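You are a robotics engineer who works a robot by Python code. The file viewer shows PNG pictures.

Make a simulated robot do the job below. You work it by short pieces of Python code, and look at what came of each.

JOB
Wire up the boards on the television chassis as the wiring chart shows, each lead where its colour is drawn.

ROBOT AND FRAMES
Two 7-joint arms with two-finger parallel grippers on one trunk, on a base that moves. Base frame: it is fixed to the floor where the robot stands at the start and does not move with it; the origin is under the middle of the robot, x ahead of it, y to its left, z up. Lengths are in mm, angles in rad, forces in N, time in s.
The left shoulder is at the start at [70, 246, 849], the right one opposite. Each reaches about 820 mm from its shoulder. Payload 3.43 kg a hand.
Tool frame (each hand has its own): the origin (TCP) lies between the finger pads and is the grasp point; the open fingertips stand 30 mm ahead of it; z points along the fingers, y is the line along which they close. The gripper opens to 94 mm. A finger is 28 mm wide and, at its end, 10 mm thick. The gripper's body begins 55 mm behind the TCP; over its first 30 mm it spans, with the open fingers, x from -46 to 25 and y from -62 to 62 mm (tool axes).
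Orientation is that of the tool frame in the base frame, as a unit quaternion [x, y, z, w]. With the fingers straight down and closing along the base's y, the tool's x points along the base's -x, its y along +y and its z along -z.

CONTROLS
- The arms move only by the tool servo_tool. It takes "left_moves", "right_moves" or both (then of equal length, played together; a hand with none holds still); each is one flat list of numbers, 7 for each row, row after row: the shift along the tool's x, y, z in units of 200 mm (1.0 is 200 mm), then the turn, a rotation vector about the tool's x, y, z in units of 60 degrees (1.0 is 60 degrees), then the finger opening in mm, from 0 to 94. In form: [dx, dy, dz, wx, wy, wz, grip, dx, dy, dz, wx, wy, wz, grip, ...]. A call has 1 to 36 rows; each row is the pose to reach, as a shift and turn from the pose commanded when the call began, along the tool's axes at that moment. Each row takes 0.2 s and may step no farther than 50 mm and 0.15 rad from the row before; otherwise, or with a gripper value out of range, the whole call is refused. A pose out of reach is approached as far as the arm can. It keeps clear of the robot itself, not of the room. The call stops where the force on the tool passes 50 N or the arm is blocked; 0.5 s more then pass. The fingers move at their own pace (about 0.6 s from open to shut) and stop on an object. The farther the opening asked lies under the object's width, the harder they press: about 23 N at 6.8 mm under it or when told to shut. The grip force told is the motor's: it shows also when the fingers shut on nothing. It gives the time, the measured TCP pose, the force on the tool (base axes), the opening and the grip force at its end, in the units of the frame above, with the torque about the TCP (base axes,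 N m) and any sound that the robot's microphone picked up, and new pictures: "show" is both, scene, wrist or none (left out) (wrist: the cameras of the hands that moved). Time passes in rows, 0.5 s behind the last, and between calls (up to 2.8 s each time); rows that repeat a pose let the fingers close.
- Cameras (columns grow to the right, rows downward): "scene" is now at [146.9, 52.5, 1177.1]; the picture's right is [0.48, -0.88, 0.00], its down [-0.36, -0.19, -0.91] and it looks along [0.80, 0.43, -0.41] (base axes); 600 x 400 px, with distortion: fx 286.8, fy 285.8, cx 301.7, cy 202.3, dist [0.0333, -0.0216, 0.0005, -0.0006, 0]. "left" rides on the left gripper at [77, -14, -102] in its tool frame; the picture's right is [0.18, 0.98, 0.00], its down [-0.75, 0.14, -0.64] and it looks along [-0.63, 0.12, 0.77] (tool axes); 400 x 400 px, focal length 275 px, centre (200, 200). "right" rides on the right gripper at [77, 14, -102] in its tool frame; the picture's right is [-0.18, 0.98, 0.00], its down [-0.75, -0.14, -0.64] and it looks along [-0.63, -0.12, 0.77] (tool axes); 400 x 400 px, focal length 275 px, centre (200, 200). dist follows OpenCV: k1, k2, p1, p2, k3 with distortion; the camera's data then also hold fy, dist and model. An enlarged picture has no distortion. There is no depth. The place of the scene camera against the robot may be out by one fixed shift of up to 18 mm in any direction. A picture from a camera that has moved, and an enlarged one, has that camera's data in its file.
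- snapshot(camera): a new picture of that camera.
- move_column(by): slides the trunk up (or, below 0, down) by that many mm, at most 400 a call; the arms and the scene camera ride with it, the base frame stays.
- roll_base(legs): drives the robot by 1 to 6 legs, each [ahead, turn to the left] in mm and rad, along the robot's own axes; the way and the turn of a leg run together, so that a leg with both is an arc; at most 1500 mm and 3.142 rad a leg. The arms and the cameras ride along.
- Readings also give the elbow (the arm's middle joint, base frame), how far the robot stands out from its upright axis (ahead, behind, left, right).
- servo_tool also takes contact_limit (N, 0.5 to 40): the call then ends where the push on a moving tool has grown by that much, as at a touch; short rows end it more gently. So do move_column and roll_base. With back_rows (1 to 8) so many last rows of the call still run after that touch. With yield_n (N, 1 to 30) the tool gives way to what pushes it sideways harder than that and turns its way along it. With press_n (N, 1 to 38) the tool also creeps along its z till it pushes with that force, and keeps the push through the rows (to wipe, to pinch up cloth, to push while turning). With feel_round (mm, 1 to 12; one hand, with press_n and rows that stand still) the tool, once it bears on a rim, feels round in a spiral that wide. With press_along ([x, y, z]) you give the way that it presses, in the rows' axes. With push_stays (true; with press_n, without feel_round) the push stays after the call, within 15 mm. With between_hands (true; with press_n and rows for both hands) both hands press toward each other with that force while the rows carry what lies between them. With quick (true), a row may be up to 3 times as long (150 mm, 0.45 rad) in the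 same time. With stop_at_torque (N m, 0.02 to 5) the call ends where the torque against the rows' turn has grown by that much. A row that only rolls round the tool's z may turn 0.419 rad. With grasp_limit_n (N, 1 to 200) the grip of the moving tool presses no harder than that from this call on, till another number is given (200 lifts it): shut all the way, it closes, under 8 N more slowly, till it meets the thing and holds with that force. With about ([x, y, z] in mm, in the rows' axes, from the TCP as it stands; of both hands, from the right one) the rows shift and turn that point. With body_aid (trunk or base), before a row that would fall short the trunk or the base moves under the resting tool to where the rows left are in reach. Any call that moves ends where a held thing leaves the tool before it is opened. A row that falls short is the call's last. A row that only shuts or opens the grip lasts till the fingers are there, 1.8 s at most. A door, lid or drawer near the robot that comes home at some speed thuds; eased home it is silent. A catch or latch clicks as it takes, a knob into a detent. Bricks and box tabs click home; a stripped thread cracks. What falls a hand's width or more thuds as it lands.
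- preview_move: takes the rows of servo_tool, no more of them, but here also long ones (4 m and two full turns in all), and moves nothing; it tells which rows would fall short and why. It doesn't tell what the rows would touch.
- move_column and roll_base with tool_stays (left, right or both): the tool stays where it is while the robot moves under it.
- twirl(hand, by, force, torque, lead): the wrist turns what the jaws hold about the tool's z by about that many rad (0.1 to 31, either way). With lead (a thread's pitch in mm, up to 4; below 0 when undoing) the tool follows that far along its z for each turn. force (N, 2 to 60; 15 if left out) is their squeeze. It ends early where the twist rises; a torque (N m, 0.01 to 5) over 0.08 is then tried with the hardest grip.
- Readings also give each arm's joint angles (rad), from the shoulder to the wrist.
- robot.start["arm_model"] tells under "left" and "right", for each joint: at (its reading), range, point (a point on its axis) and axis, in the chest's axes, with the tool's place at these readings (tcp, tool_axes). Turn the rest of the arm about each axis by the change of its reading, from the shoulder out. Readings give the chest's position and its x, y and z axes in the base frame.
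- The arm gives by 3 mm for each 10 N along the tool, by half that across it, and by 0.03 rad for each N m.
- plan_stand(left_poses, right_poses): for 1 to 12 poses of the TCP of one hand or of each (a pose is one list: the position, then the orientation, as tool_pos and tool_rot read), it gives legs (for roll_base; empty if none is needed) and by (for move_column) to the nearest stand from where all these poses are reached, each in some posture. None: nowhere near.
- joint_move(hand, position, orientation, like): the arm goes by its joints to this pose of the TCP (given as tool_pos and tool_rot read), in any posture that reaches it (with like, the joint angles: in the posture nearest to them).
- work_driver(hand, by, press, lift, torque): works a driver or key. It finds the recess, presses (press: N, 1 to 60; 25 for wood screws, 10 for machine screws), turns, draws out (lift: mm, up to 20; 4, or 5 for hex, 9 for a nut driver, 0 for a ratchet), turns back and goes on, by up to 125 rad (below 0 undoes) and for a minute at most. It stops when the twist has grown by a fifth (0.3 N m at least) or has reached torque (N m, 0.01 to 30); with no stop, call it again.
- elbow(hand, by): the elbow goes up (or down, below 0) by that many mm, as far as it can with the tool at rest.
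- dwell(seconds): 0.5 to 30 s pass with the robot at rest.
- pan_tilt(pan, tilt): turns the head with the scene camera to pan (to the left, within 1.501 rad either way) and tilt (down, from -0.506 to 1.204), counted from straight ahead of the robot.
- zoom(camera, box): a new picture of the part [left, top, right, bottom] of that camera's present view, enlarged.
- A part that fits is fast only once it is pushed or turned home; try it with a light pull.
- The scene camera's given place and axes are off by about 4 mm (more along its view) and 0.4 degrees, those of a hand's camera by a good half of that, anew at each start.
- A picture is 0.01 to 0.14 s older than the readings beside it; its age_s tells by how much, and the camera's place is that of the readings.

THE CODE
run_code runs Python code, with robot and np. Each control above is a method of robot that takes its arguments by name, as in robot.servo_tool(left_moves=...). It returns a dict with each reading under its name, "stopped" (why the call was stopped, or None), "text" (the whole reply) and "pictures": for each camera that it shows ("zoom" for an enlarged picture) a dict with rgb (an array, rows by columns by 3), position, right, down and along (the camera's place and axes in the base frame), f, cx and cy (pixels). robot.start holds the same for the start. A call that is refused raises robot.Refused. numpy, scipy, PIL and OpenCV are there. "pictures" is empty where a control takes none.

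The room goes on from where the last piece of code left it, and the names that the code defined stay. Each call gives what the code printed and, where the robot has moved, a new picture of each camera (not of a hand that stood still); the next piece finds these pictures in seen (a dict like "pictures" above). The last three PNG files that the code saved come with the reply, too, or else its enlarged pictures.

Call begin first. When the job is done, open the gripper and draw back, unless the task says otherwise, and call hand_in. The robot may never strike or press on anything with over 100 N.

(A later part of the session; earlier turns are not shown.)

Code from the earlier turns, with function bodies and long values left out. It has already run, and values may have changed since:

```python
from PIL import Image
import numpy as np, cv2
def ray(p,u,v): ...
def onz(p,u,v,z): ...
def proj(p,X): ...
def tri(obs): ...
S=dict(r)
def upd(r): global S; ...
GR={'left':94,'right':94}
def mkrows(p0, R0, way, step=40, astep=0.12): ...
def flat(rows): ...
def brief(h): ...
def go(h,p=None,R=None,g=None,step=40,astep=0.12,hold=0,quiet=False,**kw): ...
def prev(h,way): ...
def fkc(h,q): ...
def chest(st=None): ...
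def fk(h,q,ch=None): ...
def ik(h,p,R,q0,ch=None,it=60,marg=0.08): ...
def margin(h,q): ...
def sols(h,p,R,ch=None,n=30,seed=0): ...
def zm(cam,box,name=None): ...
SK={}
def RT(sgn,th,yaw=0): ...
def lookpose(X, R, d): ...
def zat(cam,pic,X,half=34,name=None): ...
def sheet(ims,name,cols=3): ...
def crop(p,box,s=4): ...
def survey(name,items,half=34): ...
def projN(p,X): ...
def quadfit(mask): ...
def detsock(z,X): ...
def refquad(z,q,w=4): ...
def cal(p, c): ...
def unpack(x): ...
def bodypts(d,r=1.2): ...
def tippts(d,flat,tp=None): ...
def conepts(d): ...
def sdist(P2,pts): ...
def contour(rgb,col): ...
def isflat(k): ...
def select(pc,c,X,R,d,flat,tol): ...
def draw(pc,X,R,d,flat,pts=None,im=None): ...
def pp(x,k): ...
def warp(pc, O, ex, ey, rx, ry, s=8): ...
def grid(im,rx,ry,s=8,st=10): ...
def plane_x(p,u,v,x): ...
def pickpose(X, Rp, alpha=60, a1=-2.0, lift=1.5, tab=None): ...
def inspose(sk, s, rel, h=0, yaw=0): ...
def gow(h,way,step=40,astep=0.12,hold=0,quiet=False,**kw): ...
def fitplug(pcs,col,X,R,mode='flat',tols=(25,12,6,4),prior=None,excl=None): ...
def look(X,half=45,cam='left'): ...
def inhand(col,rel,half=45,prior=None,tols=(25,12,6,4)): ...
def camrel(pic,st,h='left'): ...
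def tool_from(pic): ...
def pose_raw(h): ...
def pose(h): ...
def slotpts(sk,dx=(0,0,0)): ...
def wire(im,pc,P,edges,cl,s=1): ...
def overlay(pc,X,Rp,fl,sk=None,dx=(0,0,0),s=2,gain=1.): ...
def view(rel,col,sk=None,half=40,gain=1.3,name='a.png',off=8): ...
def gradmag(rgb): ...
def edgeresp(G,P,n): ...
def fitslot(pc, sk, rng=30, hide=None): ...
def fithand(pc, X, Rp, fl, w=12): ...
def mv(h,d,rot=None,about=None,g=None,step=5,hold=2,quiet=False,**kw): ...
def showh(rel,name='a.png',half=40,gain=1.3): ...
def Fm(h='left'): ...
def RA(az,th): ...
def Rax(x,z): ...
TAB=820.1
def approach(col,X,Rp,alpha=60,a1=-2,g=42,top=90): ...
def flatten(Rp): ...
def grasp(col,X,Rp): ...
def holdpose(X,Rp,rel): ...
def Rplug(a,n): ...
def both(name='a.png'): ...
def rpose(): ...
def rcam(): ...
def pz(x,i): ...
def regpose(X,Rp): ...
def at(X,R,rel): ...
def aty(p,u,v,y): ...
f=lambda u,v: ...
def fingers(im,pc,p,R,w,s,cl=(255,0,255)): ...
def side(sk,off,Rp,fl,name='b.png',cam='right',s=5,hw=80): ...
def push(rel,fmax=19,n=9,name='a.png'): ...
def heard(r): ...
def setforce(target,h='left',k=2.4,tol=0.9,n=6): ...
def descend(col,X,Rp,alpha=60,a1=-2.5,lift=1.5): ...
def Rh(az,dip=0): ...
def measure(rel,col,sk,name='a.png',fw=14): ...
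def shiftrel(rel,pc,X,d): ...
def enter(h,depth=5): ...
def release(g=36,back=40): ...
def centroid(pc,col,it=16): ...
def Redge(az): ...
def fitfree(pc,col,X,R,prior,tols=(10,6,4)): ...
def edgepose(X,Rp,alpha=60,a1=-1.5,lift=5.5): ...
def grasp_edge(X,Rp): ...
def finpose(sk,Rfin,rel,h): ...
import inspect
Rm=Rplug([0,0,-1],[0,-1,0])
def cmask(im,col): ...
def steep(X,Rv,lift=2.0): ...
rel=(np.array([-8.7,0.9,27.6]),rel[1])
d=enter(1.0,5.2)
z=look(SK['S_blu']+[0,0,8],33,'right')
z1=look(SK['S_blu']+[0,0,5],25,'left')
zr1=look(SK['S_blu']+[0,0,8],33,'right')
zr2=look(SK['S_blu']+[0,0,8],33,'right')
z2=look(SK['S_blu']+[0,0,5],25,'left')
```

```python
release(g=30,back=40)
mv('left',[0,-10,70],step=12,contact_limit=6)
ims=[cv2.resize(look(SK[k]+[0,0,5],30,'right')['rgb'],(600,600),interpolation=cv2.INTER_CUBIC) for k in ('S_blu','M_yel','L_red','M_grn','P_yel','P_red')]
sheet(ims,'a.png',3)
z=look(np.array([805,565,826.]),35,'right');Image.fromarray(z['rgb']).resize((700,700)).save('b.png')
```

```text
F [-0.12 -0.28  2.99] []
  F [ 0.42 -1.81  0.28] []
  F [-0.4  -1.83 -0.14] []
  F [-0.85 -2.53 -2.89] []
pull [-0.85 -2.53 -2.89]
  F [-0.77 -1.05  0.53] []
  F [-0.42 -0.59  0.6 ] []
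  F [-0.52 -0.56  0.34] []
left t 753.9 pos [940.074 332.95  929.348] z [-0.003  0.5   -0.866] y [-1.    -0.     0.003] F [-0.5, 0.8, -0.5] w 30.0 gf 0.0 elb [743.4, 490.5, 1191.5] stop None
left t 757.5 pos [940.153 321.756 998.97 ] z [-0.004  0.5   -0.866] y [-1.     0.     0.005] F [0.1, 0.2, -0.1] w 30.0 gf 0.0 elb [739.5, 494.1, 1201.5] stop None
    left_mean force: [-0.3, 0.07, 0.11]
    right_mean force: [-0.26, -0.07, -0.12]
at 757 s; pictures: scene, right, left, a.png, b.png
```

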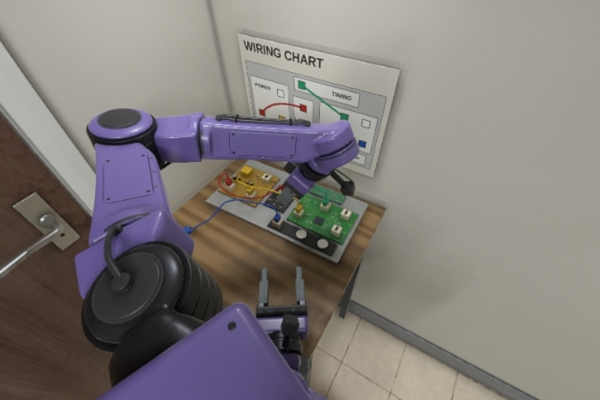

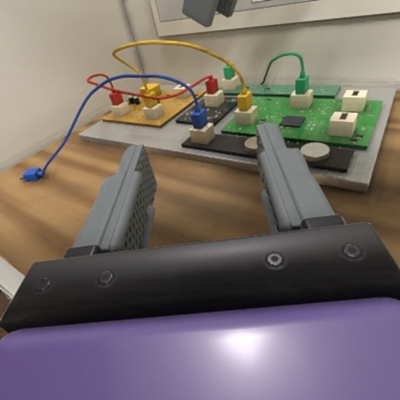

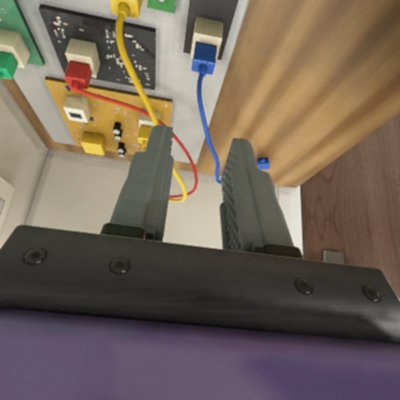

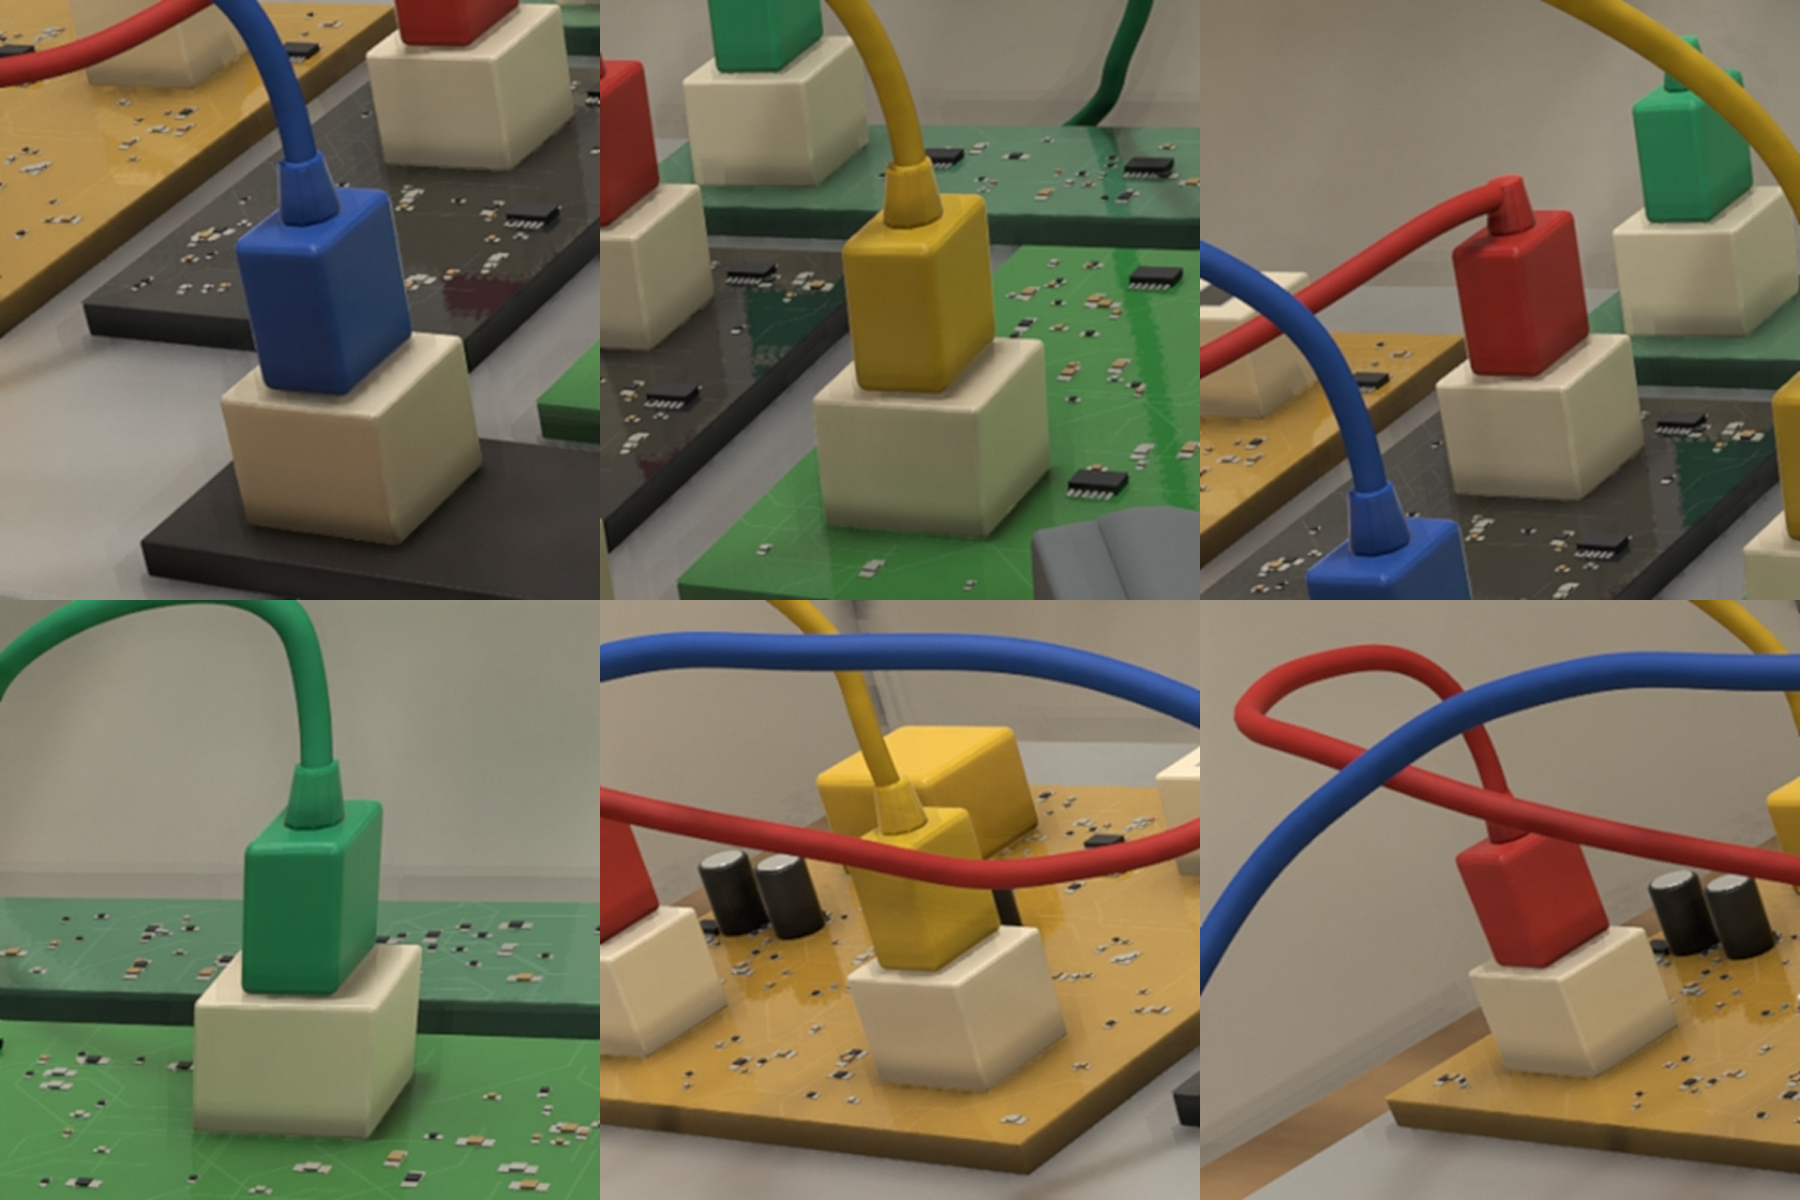

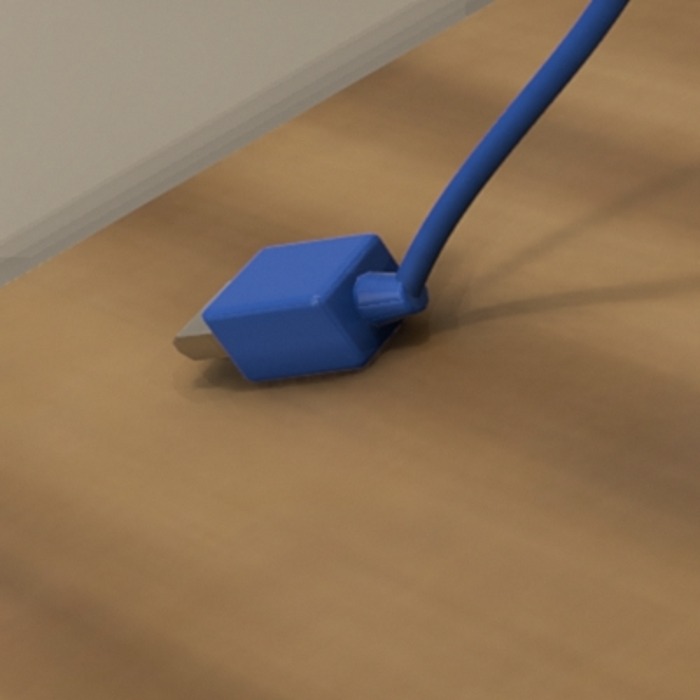

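```python
zr=look(np.array([805,565,826.]),35,'right')
c=centroid(zr,'blu');print(c)
gow('right',[([770,60,970],Rh(38))],step=25,hold=1,contact_limit=8)
print(prev('left',[([900,400,1050],RA(-80,-5),32),([830,520,1010],RA(-45,0),32)])['text'])
GR['left']=32
gow('left',[([900,400,1050],RA(-80,-5)),([815,545,1000],RA(-45,0))],step=20,astep=0.08,hold=2)
z=look(np.array([805,565,826.]),45,'left');Image.fromarray(z['rgb']).resize((800,800)).save('a.png')
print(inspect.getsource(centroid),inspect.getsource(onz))
```

```text
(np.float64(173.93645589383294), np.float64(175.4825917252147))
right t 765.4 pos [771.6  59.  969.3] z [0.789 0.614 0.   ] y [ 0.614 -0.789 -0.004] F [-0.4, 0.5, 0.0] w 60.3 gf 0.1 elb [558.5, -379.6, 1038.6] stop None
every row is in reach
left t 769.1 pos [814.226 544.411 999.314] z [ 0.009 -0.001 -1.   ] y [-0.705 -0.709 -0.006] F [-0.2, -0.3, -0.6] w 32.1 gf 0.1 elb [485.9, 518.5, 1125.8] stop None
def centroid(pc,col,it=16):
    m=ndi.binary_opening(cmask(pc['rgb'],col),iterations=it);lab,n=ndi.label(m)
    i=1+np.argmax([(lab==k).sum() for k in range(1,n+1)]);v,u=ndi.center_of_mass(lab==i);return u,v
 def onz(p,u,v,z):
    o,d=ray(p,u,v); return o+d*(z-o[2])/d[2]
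at 769 s; pictures: scene, right, left, a.png
```

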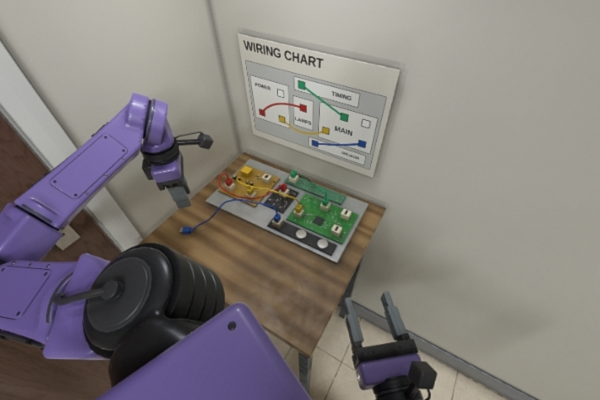

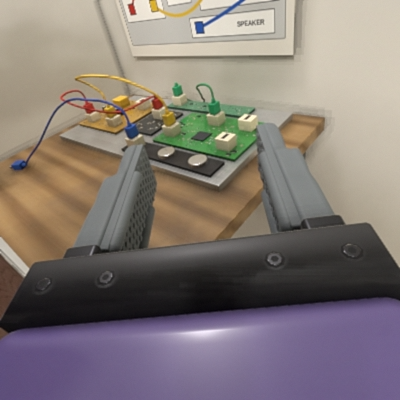

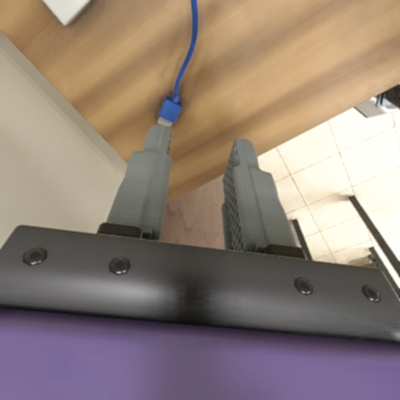

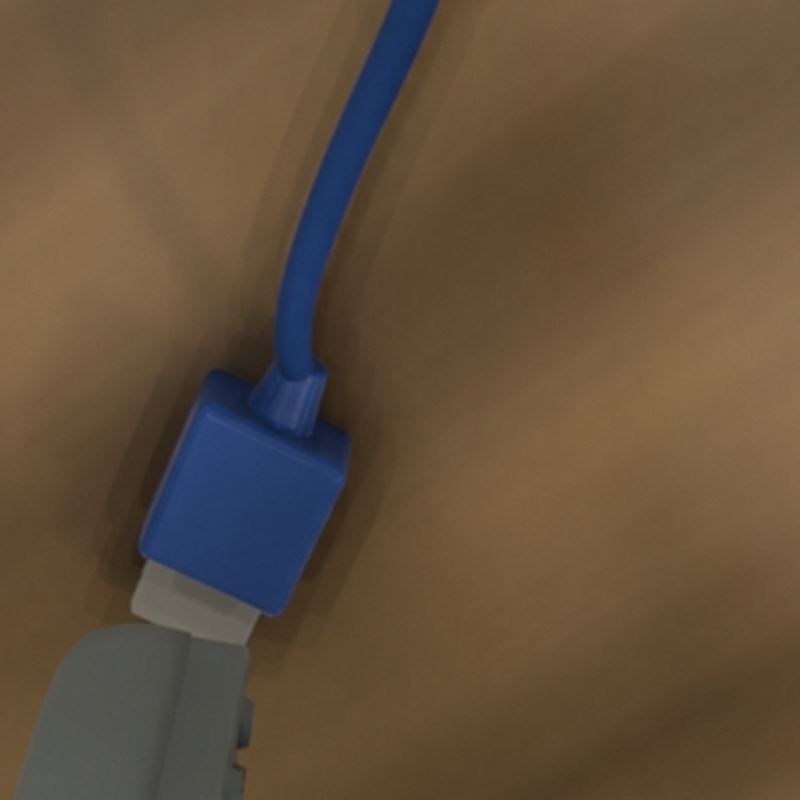

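```python
u,v=centroid(z,'blu');X=onz(z,u,v,826.6);print(X)
Rp=Rplug([np.cos(np.radians(120)),np.sin(np.radians(120)),0],[0,0,1])
X,Rp,ims,x,e=fitplug([z],'blu',X,Rp,prior=[20,20,1,.02,.02,.5]);a=Rp.apply([0,1,0]);az=np.degrees(np.arctan2(a[1],a[0]));print(X,az,e)
Image.fromarray(ims[0]).save('a.png')
p,R=pickpose(X,flatten(Rp),60,-3.5,tab=TAB);print(p)
pf,Rf=finpose('M_blu',Rm,rel,32)
W=[([860,520,1040],RA(0,10),36),([830,540,1030],RA(65,35),36),(p+[0,0,130],R,36),(p,R,36),(p+[20,-30,100],R,0),([850,480,1030],RA(90,50),0),([875,440,1045],RA(60,33),0),([905,400,1035],RA(0,15),0),([940,320,1020],RA(-50,5),0),([970,240,990],RA(-90,-15),0),(pf+[0,0,30],Rf,0),(pf+[0,0,-25],Rf,0)]
print(prev('left',W[:5])['text'])
```

```text
[806.824 585.498 826.6  ]
[805.844 586.821 825.781] 119.40833440471758 1.1397468401392319
[816.883 567.237 848.724]
every row is in reach
at 769 s; pictures: scene, a.png
```

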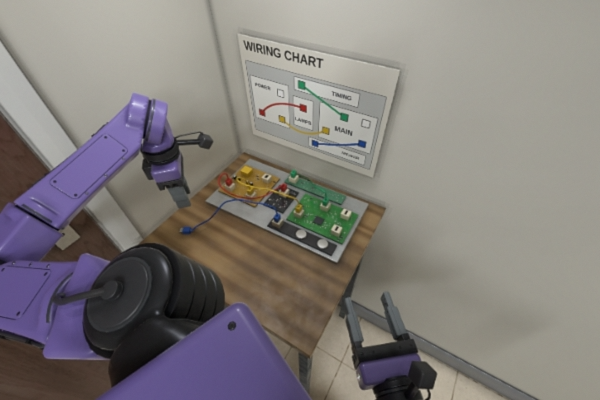

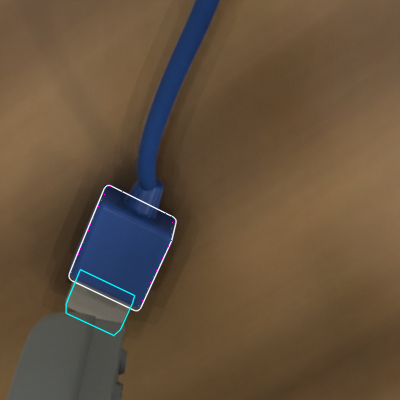

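```python
Rv=RA(az-180,-5);pv=steep(X,Rv);print(pv)
Rv3=RA(-97,-5);X3=np.array([790,592,826.6]);pv3=steep(X3,Rv3)
print(prev('left',[(pv+[0,0,45],Rv,32),(pv,Rv,32),(pv3+[0,0,5],Rv3,32)])['text'])
gow('left',[(pv+[0,0,40],Rv)],step=12,astep=0.06,hold=3,contact_limit=5)
pc=look(X,45);X,Rp,ims,x,e=fitplug([pc],'blu',X,flatten(Rp),prior=[20,20,1,.02,.02,.5]);a=Rp.apply([0,1,0]);az=np.degrees(np.arctan2(a[1],a[0]));print(X,az,e)
Image.fromarray(ims[0]).save('a.png')
```

```text
[807.128 584.544 853.206]
every row is in reach
left t 774.3 pos [805.579 585.632 893.942] z [-0.05   0.072 -0.996] y [-0.871 -0.491  0.008] F [0.5, 1.2, 0.6] w 32.1 gf 0.0 elb [485.1, 513.0, 1109.9] stop None
[803.833 588.046 823.896] 119.15800949557959 0.7624832621630655
at 774 s; pictures: scene, left, a.png
```

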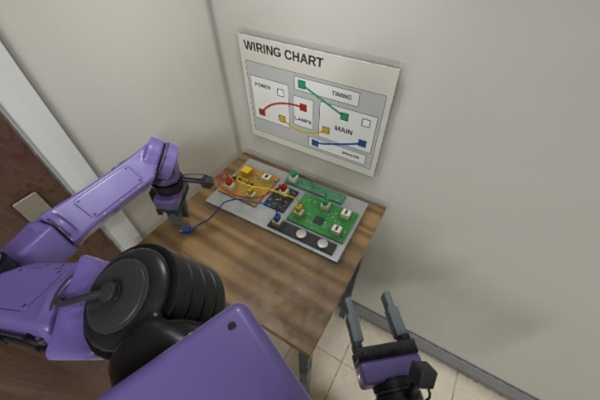

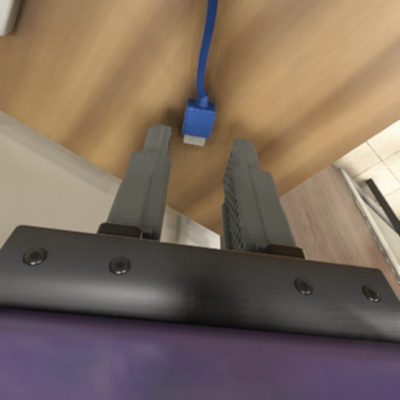

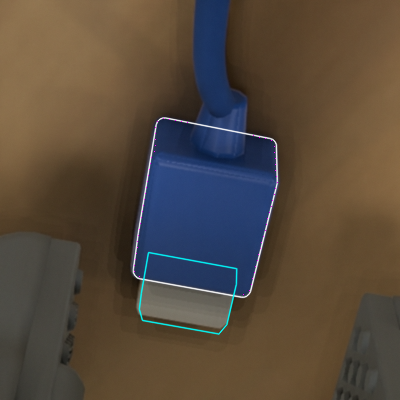

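```python
pv=steep(np.array([804.8,586.5,826.6]),Rv)
gow('left',[(pv+[0,0,1],Rv)],step=3,hold=2,contact_limit=3)
if not S['stopped']:
    mv('left',[0,0,0],g=22,hold=2,quiet=True);mv('left',[0,0,0],g=13,hold=4)
    if 15<S['left_width']<19.5:
        mv('left',[0,0,4],step=2,hold=1,quiet=True)
        gow('left',[(pv3+[0,0,5],Rv3)],step=3,astep=0.05,hold=2,contact_limit=4)
        mv('left',[0,0,-4.3],step=1.5,hold=2,contact_limit=3)
        mv('left',[0,0,0],g=36,hold=3,quiet=True)
        mv('left',[0,0,45],step=12,hold=3,quiet=True)
        pc=look(X3,55);u,v=centroid(pc,'blu');X=onz(pc,u,v,826.6)
        Rp=Rplug([np.cos(np.radians(85)),np.sin(np.radians(85)),0],[0,0,1])
        X,Rp,ims,x,e=fitplug([pc],'blu',X,Rp,prior=[20,20,2,.05,.05,.5]);a=Rp.apply([0,1,0]);az=np.degrees(np.arctan2(a[1],a[0]));print(X,az,e)
        Image.fromarray(ims[0]).save('a.png')
```

```text
left t 777.7 pos [807.822 584.638 853.103] z [-0.043  0.076 -0.996] y [-0.872 -0.49  -0.   ] F [-0.5, -1.0, -0.7] w 32.1 gf 0.0 elb [492.6, 509.9, 1104.4] stop None
left t 780.1 pos [807.472 584.542 853.478] z [-0.043  0.076 -0.996] y [-0.872 -0.49  -0.   ] F [-0.5, 0.5, -0.3] w 17.1 gf 13.6 elb [489.1, 510.8, 1104.6] stop None
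    left_mean force: [-0.06, -0.11, 0.0]
    right_mean force: [-0.19, 0.4, 0.13]
left t 784.1 pos [788.988 589.18  857.697] z [ 0.009  0.09  -0.996] y [-0.993  0.12   0.001] F [0.2, 0.7, -1.5] w 17.1 gf 13.5 elb [472.6, 519.0, 1152.6] stop None
left t 785.4 pos [789.641 590.063 852.872] z [ 0.011  0.091 -0.996] y [-0.993  0.119  0.   ] F [0.5, -0.4, -0.5] w 17.1 gf 13.2 elb [471.9, 521.2, 1152.9] stop None
    left_mean force: [0.04, -0.21, -0.22]
    right_mean force: [0.27, -0.21, 0.09]
[789.622 593.626 823.486] 83.90525420804188 0.7518922912460597
at 788 s; pictures: scene, left, a.png
```

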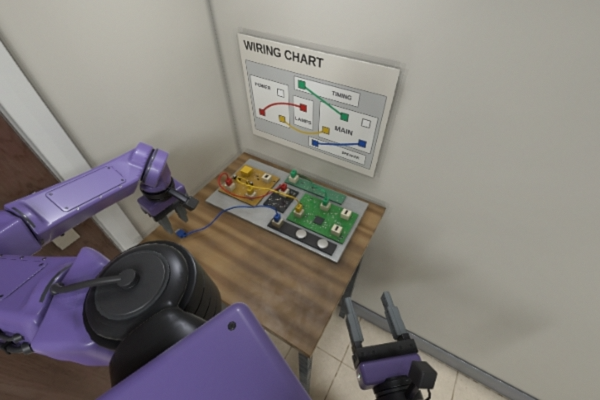

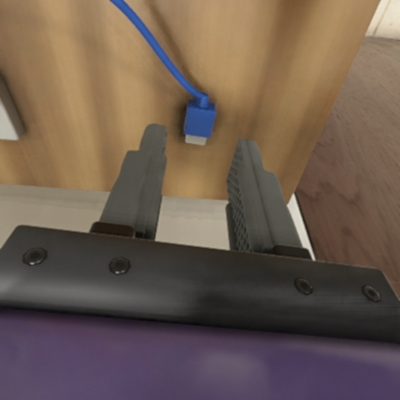

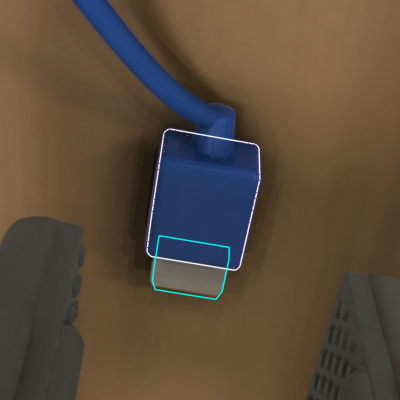

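```python
X=np.array([789.5,592,826.5]);Rp=flatten(Rp)
p,R=pickpose(X,Rp,60,-3.5,tab=TAB);print(p)
W=[([820,560,1000],RA(-80,0),36),([870,520,1040],RA(-10,8),36),([830,550,1040],RA(60,33),36),(p+[0,0,140],R,36),(p,R,36)]
t=prev('left',W)['text'];print(t)
if 'every' in t:
    GR['left']=36
    gow('left',[w[:2] for w in W[:2]],step=20,astep=0.09,hold=1)
    gow('left',[w[:2] for w in W[2:4]],step=20,astep=0.09,hold=2)
    X,Rp,im1=approach('blu',X,Rp,60,-3.5,g=36)
    Image.fromarray(im1).save('a.png')
```

```text
[787.113 569.646 848.724]
left hand would fall short: row 4, 5 (row 4: joint 2 at its end (1 is at the shoulder); short by 69.0 mm and 5.69 rad; another posture of the arm reaches the last pose; with body_aid the robot looks for a place from which the rows are in reach)
at 788 s; pictures: scene
```

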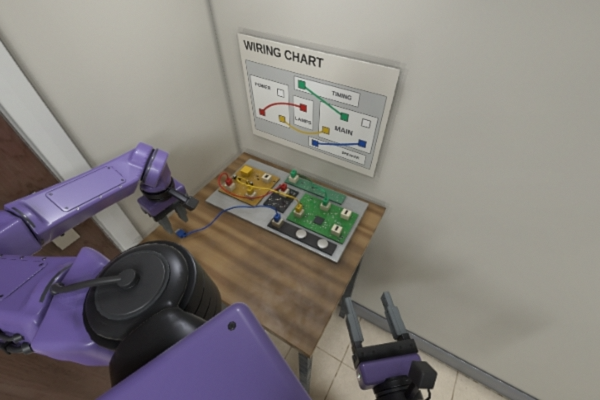

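```python
W=[([830,570,1000],RA(-80,0),36),([900,520,1030],RA(-45,8),36),([910,520,1035],RA(0,18),36),([875,565,1055],RA(65,38),36),([835,600,1050],RA(88,52),36),(p+[10,10,120],R,36),(p,R,36)]
t=prev('left',W)['text'];print(t)
W2=W[:2]+[([910,520,1035],RA(0,18),36),([875,565,1055],RA(65,38),36),([835,600,1050],RA(92,52),36)]
for azz,XX in ((90,[790,592]),(95,[790,592]),(90,[805,605]),(95,[805,605]),(100,[800,600])):
    Rq=Rplug([np.cos(np.radians(azz)),np.sin(np.radians(azz)),0],[0,0,1]);pp,RR=pickpose(np.r_[XX,826.5],Rq,60,-3.5,tab=TAB)
    print(azz,XX,prev('left',W2+[(pp+[10,10,120],RR,36),(pp,RR,36)])['text'][:150])
```

```text
left hand would fall short: row 5, 6, 7 (row 5: joint 7 at its end (1 is at the shoulder); short by 22.0 mm and 2.217 rad; another posture of the arm reaches the last pose; with body_aid the robot looks for a place from which the rows are in reach)
90 [790, 592] left hand would fall short: row 5, 6, 7 (row 5: joint 7 at its end (1 is at the shoulder); short by 22.0 mm and 2.217 rad; another posture of the arm 
95 [790, 592] left hand would fall short: row 5, 6, 7 (row 5: joint 7 at its end (1 is at the shoulder); short by 22.0 mm and 2.217 rad; another posture of the arm 
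90 [805, 605] left hand would fall short: row 5, 6, 7 (row 5: joint 7 at its end (1 is at the shoulder); short by 22.0 mm and 2.217 rad; another posture of the arm 
95 [805, 605] left hand would fall short: row 5, 6, 7 (row 5: joint 7 at its end (1 is at the shoulder); short by 22.0 mm and 2.217 rad; another posture of the arm 
100 [800, 600] left hand would fall short: row 5, 6, 7 (row 5: joint 7 at its end (1 is at the shoulder); short by 22.0 mm and 2.217 rad; another posture of the arm
at 788 s; pictures: scene
```

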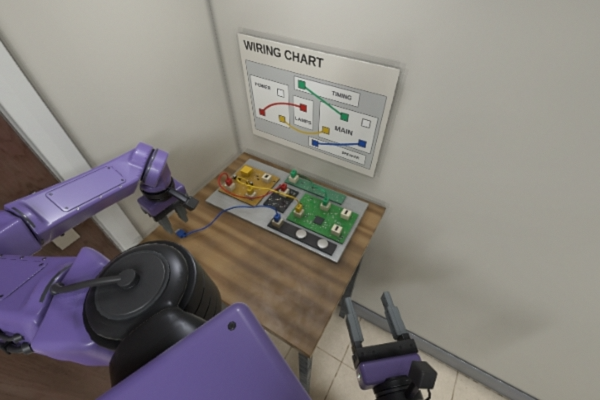

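```python
GR['left']=36
gow('left',[([820,560,1000],RA(-80,0)),([870,520,1040],RA(-10,8))],step=20,astep=0.09,hold=1)
W=[([830,550,1040],RA(60,33),36),(p+[0,0,140],R,36),(p,R,36)]
t=prev('left',W)['text'];print(t)
if 'every' in t:
    gow('left',[w[:2] for w in W[:2]],step=20,astep=0.09,hold=2)
    X,Rp,im1=approach('blu',X,Rp,60,-3.5,g=36)
    Image.fromarray(im1).save('a.png')
```

```text
left t 792.8 pos [ 868.41   522.05  1039.262] z [ 0.142 -0.025 -0.99 ] y [-0.176 -0.984 -0.   ] F [-0.3, 0.4, -0.3] w 36.2 gf 0.0 elb [514.4, 533.6, 1139.4] stop None
every row is in reach
left t 797.7 pos [787.959 568.643 988.196] z [ 0.095  0.862 -0.498] y [ 0.994 -0.111 -0.002] F [-0.5, -0.1, 1.1] w 36.2 gf 0.1 elb [469.8, 523.3, 1182.0] stop None
left t 798.7 pos [786.344 570.099 938.564] z [ 0.086  0.86  -0.503] y [ 0.995 -0.099  0.001] F [0.3, 0.0, 0.0] w 36.2 gf 0.0 elb [489.1, 525.1, 1169.6] stop None
left t 801.9 pos [786.98  569.082 879.328] z [ 0.094  0.86  -0.502] y [ 0.994 -0.108  0.001] F [-0.2, -0.4, -0.7] w 36.2 gf 0.0 elb [512.5, 530.3, 1150.4] stop None
plug [789.539 592.596 823.188] a [0.105 0.994 0.017] n [-0.013 -0.016  1.   ] rms 0.86 [1.752, 2.276, 0.675, 2.204, -0.614, 2.018, 1.543]
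at 802 s; pictures: scene, left, a.png
```

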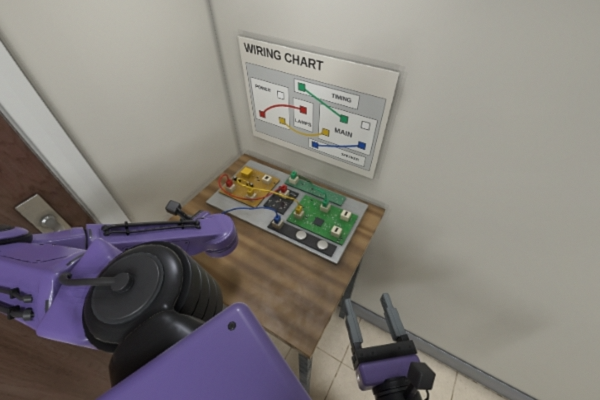

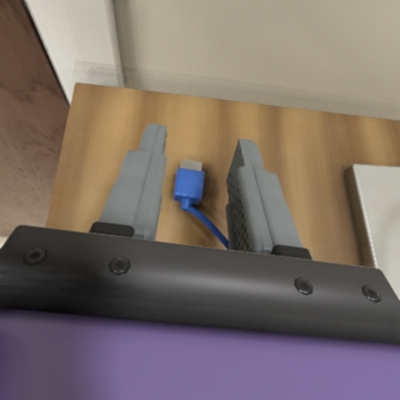

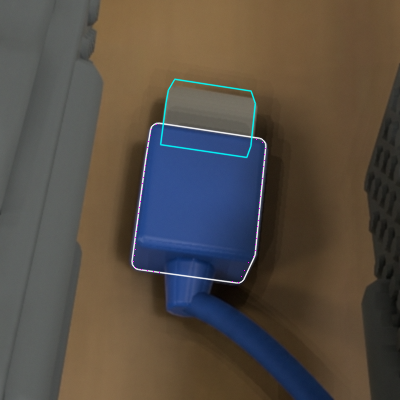

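```python
X,Rp,im2=descend('blu',X,flatten(Rp),60,-3.5,lift=2.3)
Image.fromarray(cv2.resize(im2,(800,800))).save('a.png')
```

```text
left t 803.9 pos [787.778 570.537 856.48 ] z [ 0.091  0.864 -0.494] y [ 0.994 -0.107 -0.004] F [0.7, 0.4, 0.7] w 36.2 gf 0.0 elb [523.7, 528.4, 1140.9] stop None
left t 805.8 pos [787.531 570.645 846.81 ] z [ 0.092  0.861 -0.5  ] y [ 0.994 -0.107 -0.   ] F [0.3, -0.2, 0.1] w 36.2 gf 0.1 elb [527.7, 534.8, 1140.1] stop None
plug [789.092 593.853 822.197] a [0.101 0.995 0.   ] n [-0.002 -0.     1.   ] rms 0.7 rel [-9.692 -0.925 32.435] width axis in tool [0.005 1.    0.004]
at 806 s; pictures: scene, left, a.png
```

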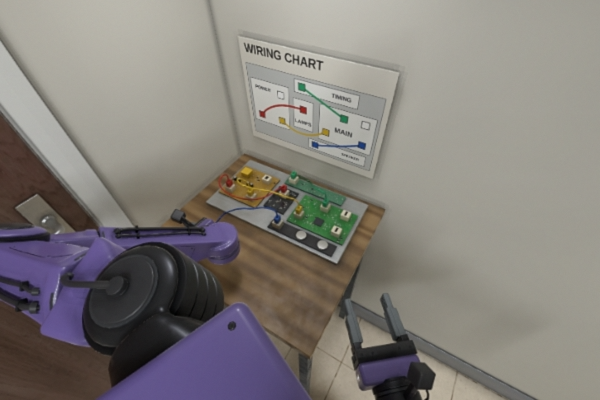

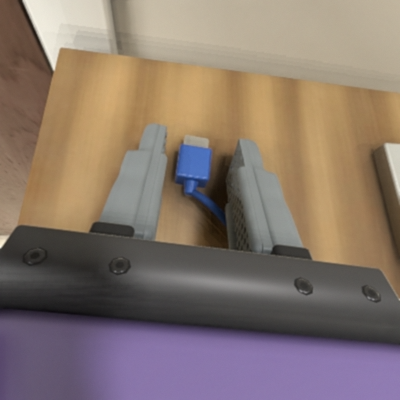

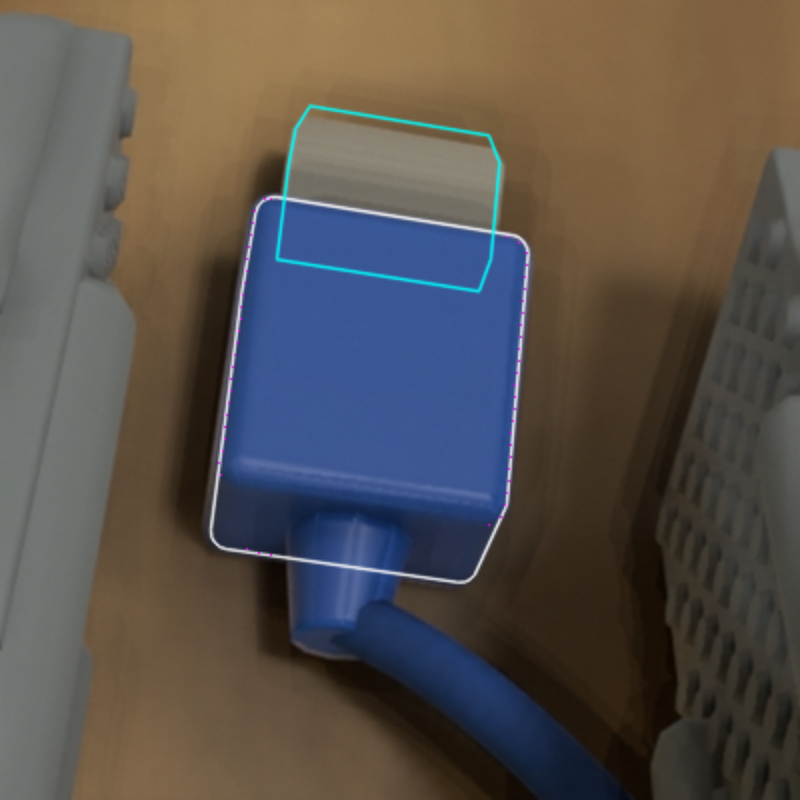

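```python
mv('left',[-1.0,0,0.3],step=1,hold=3,contact_limit=3,quiet=True)
rel=grasp('blu',X,Rp);print(rel[0])
mv('left',[6,-10,30],step=5,hold=3,contact_limit=5)
pc,X,Rp=view(rel,'blu')
WA=[([815,520,960],RA(84,52),0),([850,470,1020],RA(70,38),0),([885,430,1035],RA(35,25),0),([905,400,1035],RA(0,15),0),([930,340,1025],RA(-45,6),0),([960,270,1010],RA(-85,-8),0)]
print(prev('left',WA)['text'])
```

```text
before closing [-9.537  0.19  32.666] [-0.005  1.    -0.009] rms 1.14
left t 809.4 pos [786.804 570.865 848.257] z [ 0.092  0.861 -0.501] y [ 0.994 -0.107 -0.001] F [-0.1, -0.4, -0.8] w 17.1 gf 22.6 elb [525.9, 531.2, 1135.2] stop None
    left_mean force: [-0.08, 0.1, 0.2]
    right_mean force: [-0.04, 0.12, -0.01]
[-9.537  0.4   32.666]
left t 811.6 pos [792.556 561.684 877.852] z [ 0.092  0.859 -0.503] y [ 0.994 -0.107 -0.   ] F [-0.2, 0.3, 0.1] w 17.1 gf 23.7 elb [523.0, 530.9, 1146.5] stop None
    left_mean force: [0.17, 0.12, -0.47]
    right_mean force: [0.03, -0.32, 0.02]
plug [795.447 584.951 853.184] axis [ 0.107  0.994 -0.003] width [ 0.994 -0.107 -0.   ] zoomf 1373.4 215.0 430.0
every row is in reach
at 812 s; pictures: scene, left, a.png
```

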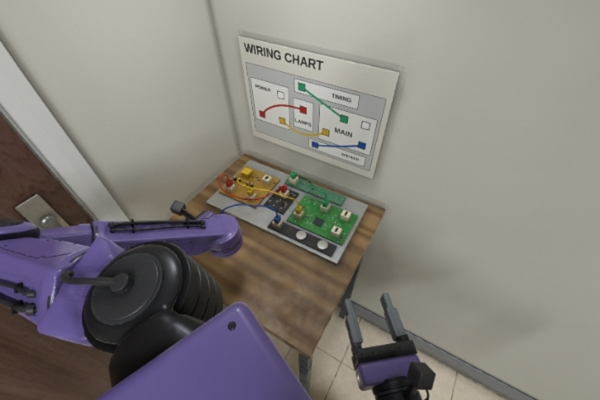

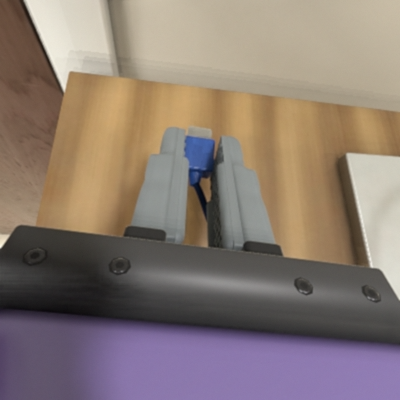

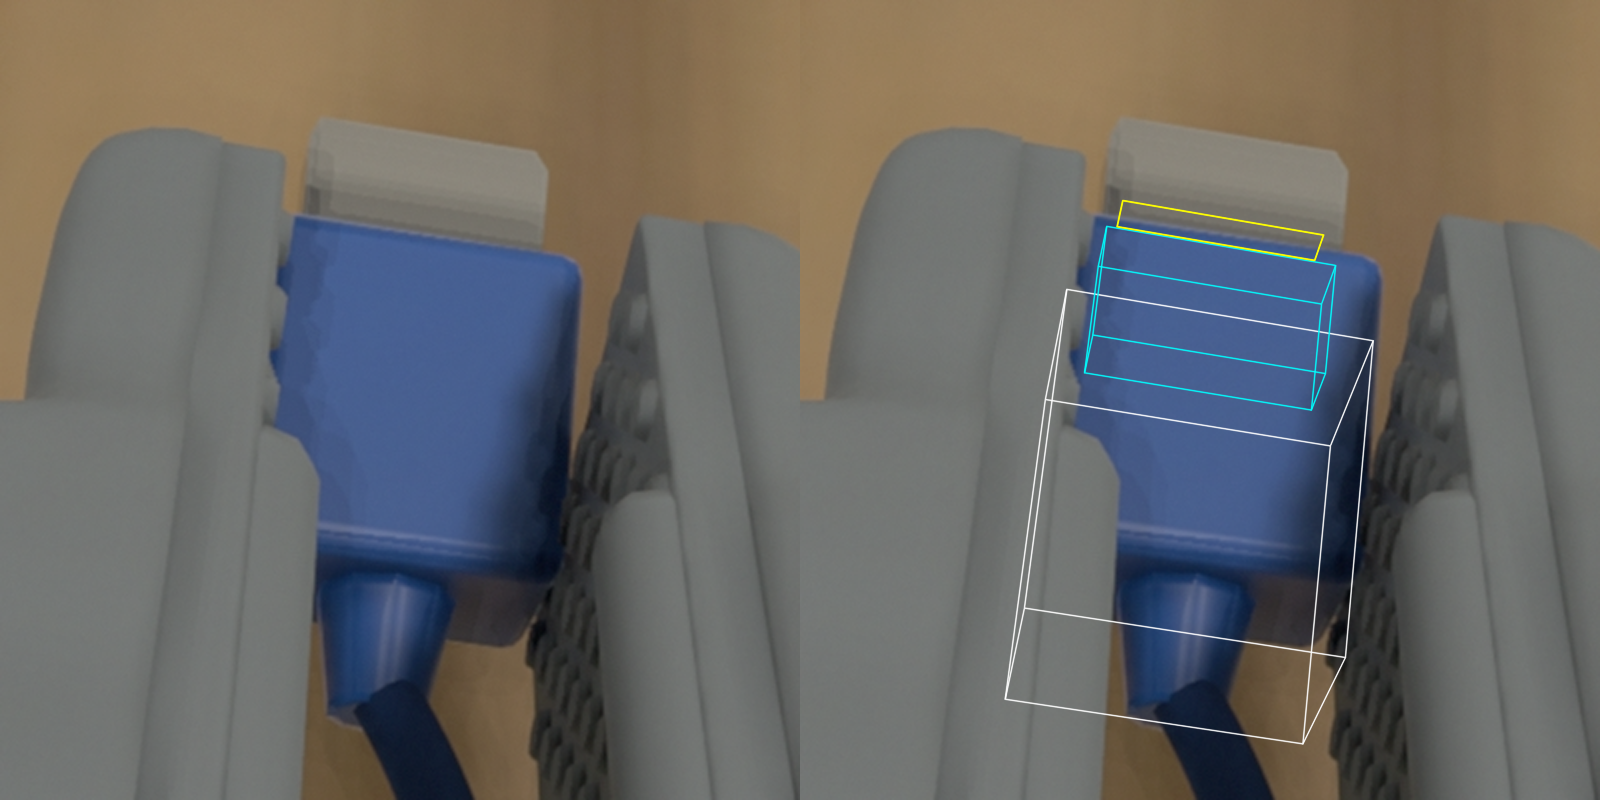

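```python
p0,R0=pose('left')
mv('left',[-6,10,-25],step=4,hold=2,contact_limit=4,quiet=True)
mv('left',[0,0,-5],step=1,hold=2,contact_limit=3)
mv('left',[0,0,0],g=22,hold=3,quiet=True)
pc1,_,_=view(rel,'blu',name='b.png')
a=Rp.apply([0,1,0]);a[2]=0
mv('left',a*4.5,step=1,hold=2,contact_limit=3)
pc2,_,_=view(rel,'blu',name='c.png')
mv('left',[0,0,0],g=0,hold=5)
pc,X,Rp=view(rel,'blu')
```

```text
left t 815.2 pos [788.103 571.377 848.63 ] z [ 0.094  0.86  -0.502] y [ 0.994 -0.108  0.001] F [-0.2, -0.8, 0.1] w 17.1 gf 22.5 elb [523.6, 530.1, 1136.2] stop None
    left_mean force: [0.33, -0.39, -0.33]
    right_mean force: [-0.22, -0.48, -0.06]
plug [789.488 593.579 823.648] axis [ 0.101  0.995 -0.003] width [ 0.995 -0.101 -0.002] zoomf 1373.4 215.0 430.0
left t 818.0 pos [787.428 575.924 847.453] z [ 0.088  0.861 -0.501] y [ 0.995 -0.103 -0.001] F [0.3, -0.5, 0.4] w 22.1 gf 0.5 elb [526.2, 528.0, 1137.5] stop None
    left_mean force: [-0.04, -0.13, -0.32]
    right_mean force: [0.13, 0.04, 0.02]
plug [790.216 599.257 822.836] axis [ 0.103  0.995 -0.001] width [ 0.995 -0.103 -0.001] zoomf 1373.4 215.0 430.0
left t 819.6 pos [787.686 576.197 847.835] z [ 0.088  0.861 -0.501] y [ 0.995 -0.103 -0.001] F [0.3, 0.0, 0.0] w 17.1 gf 23.2 elb [526.2, 528.0, 1137.5] stop None
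    left_mean force: [0.19, -0.22, 0.09]
    right_mean force: [-0.08, 0.3, -0.11]
plug [790.466 599.524 823.212] axis [ 0.103  0.995 -0.001] width [ 0.995 -0.103 -0.001] zoomf 1373.4 215.0 430.0
at 820 s; pictures: scene, left, b.png, c.png, a.png
```

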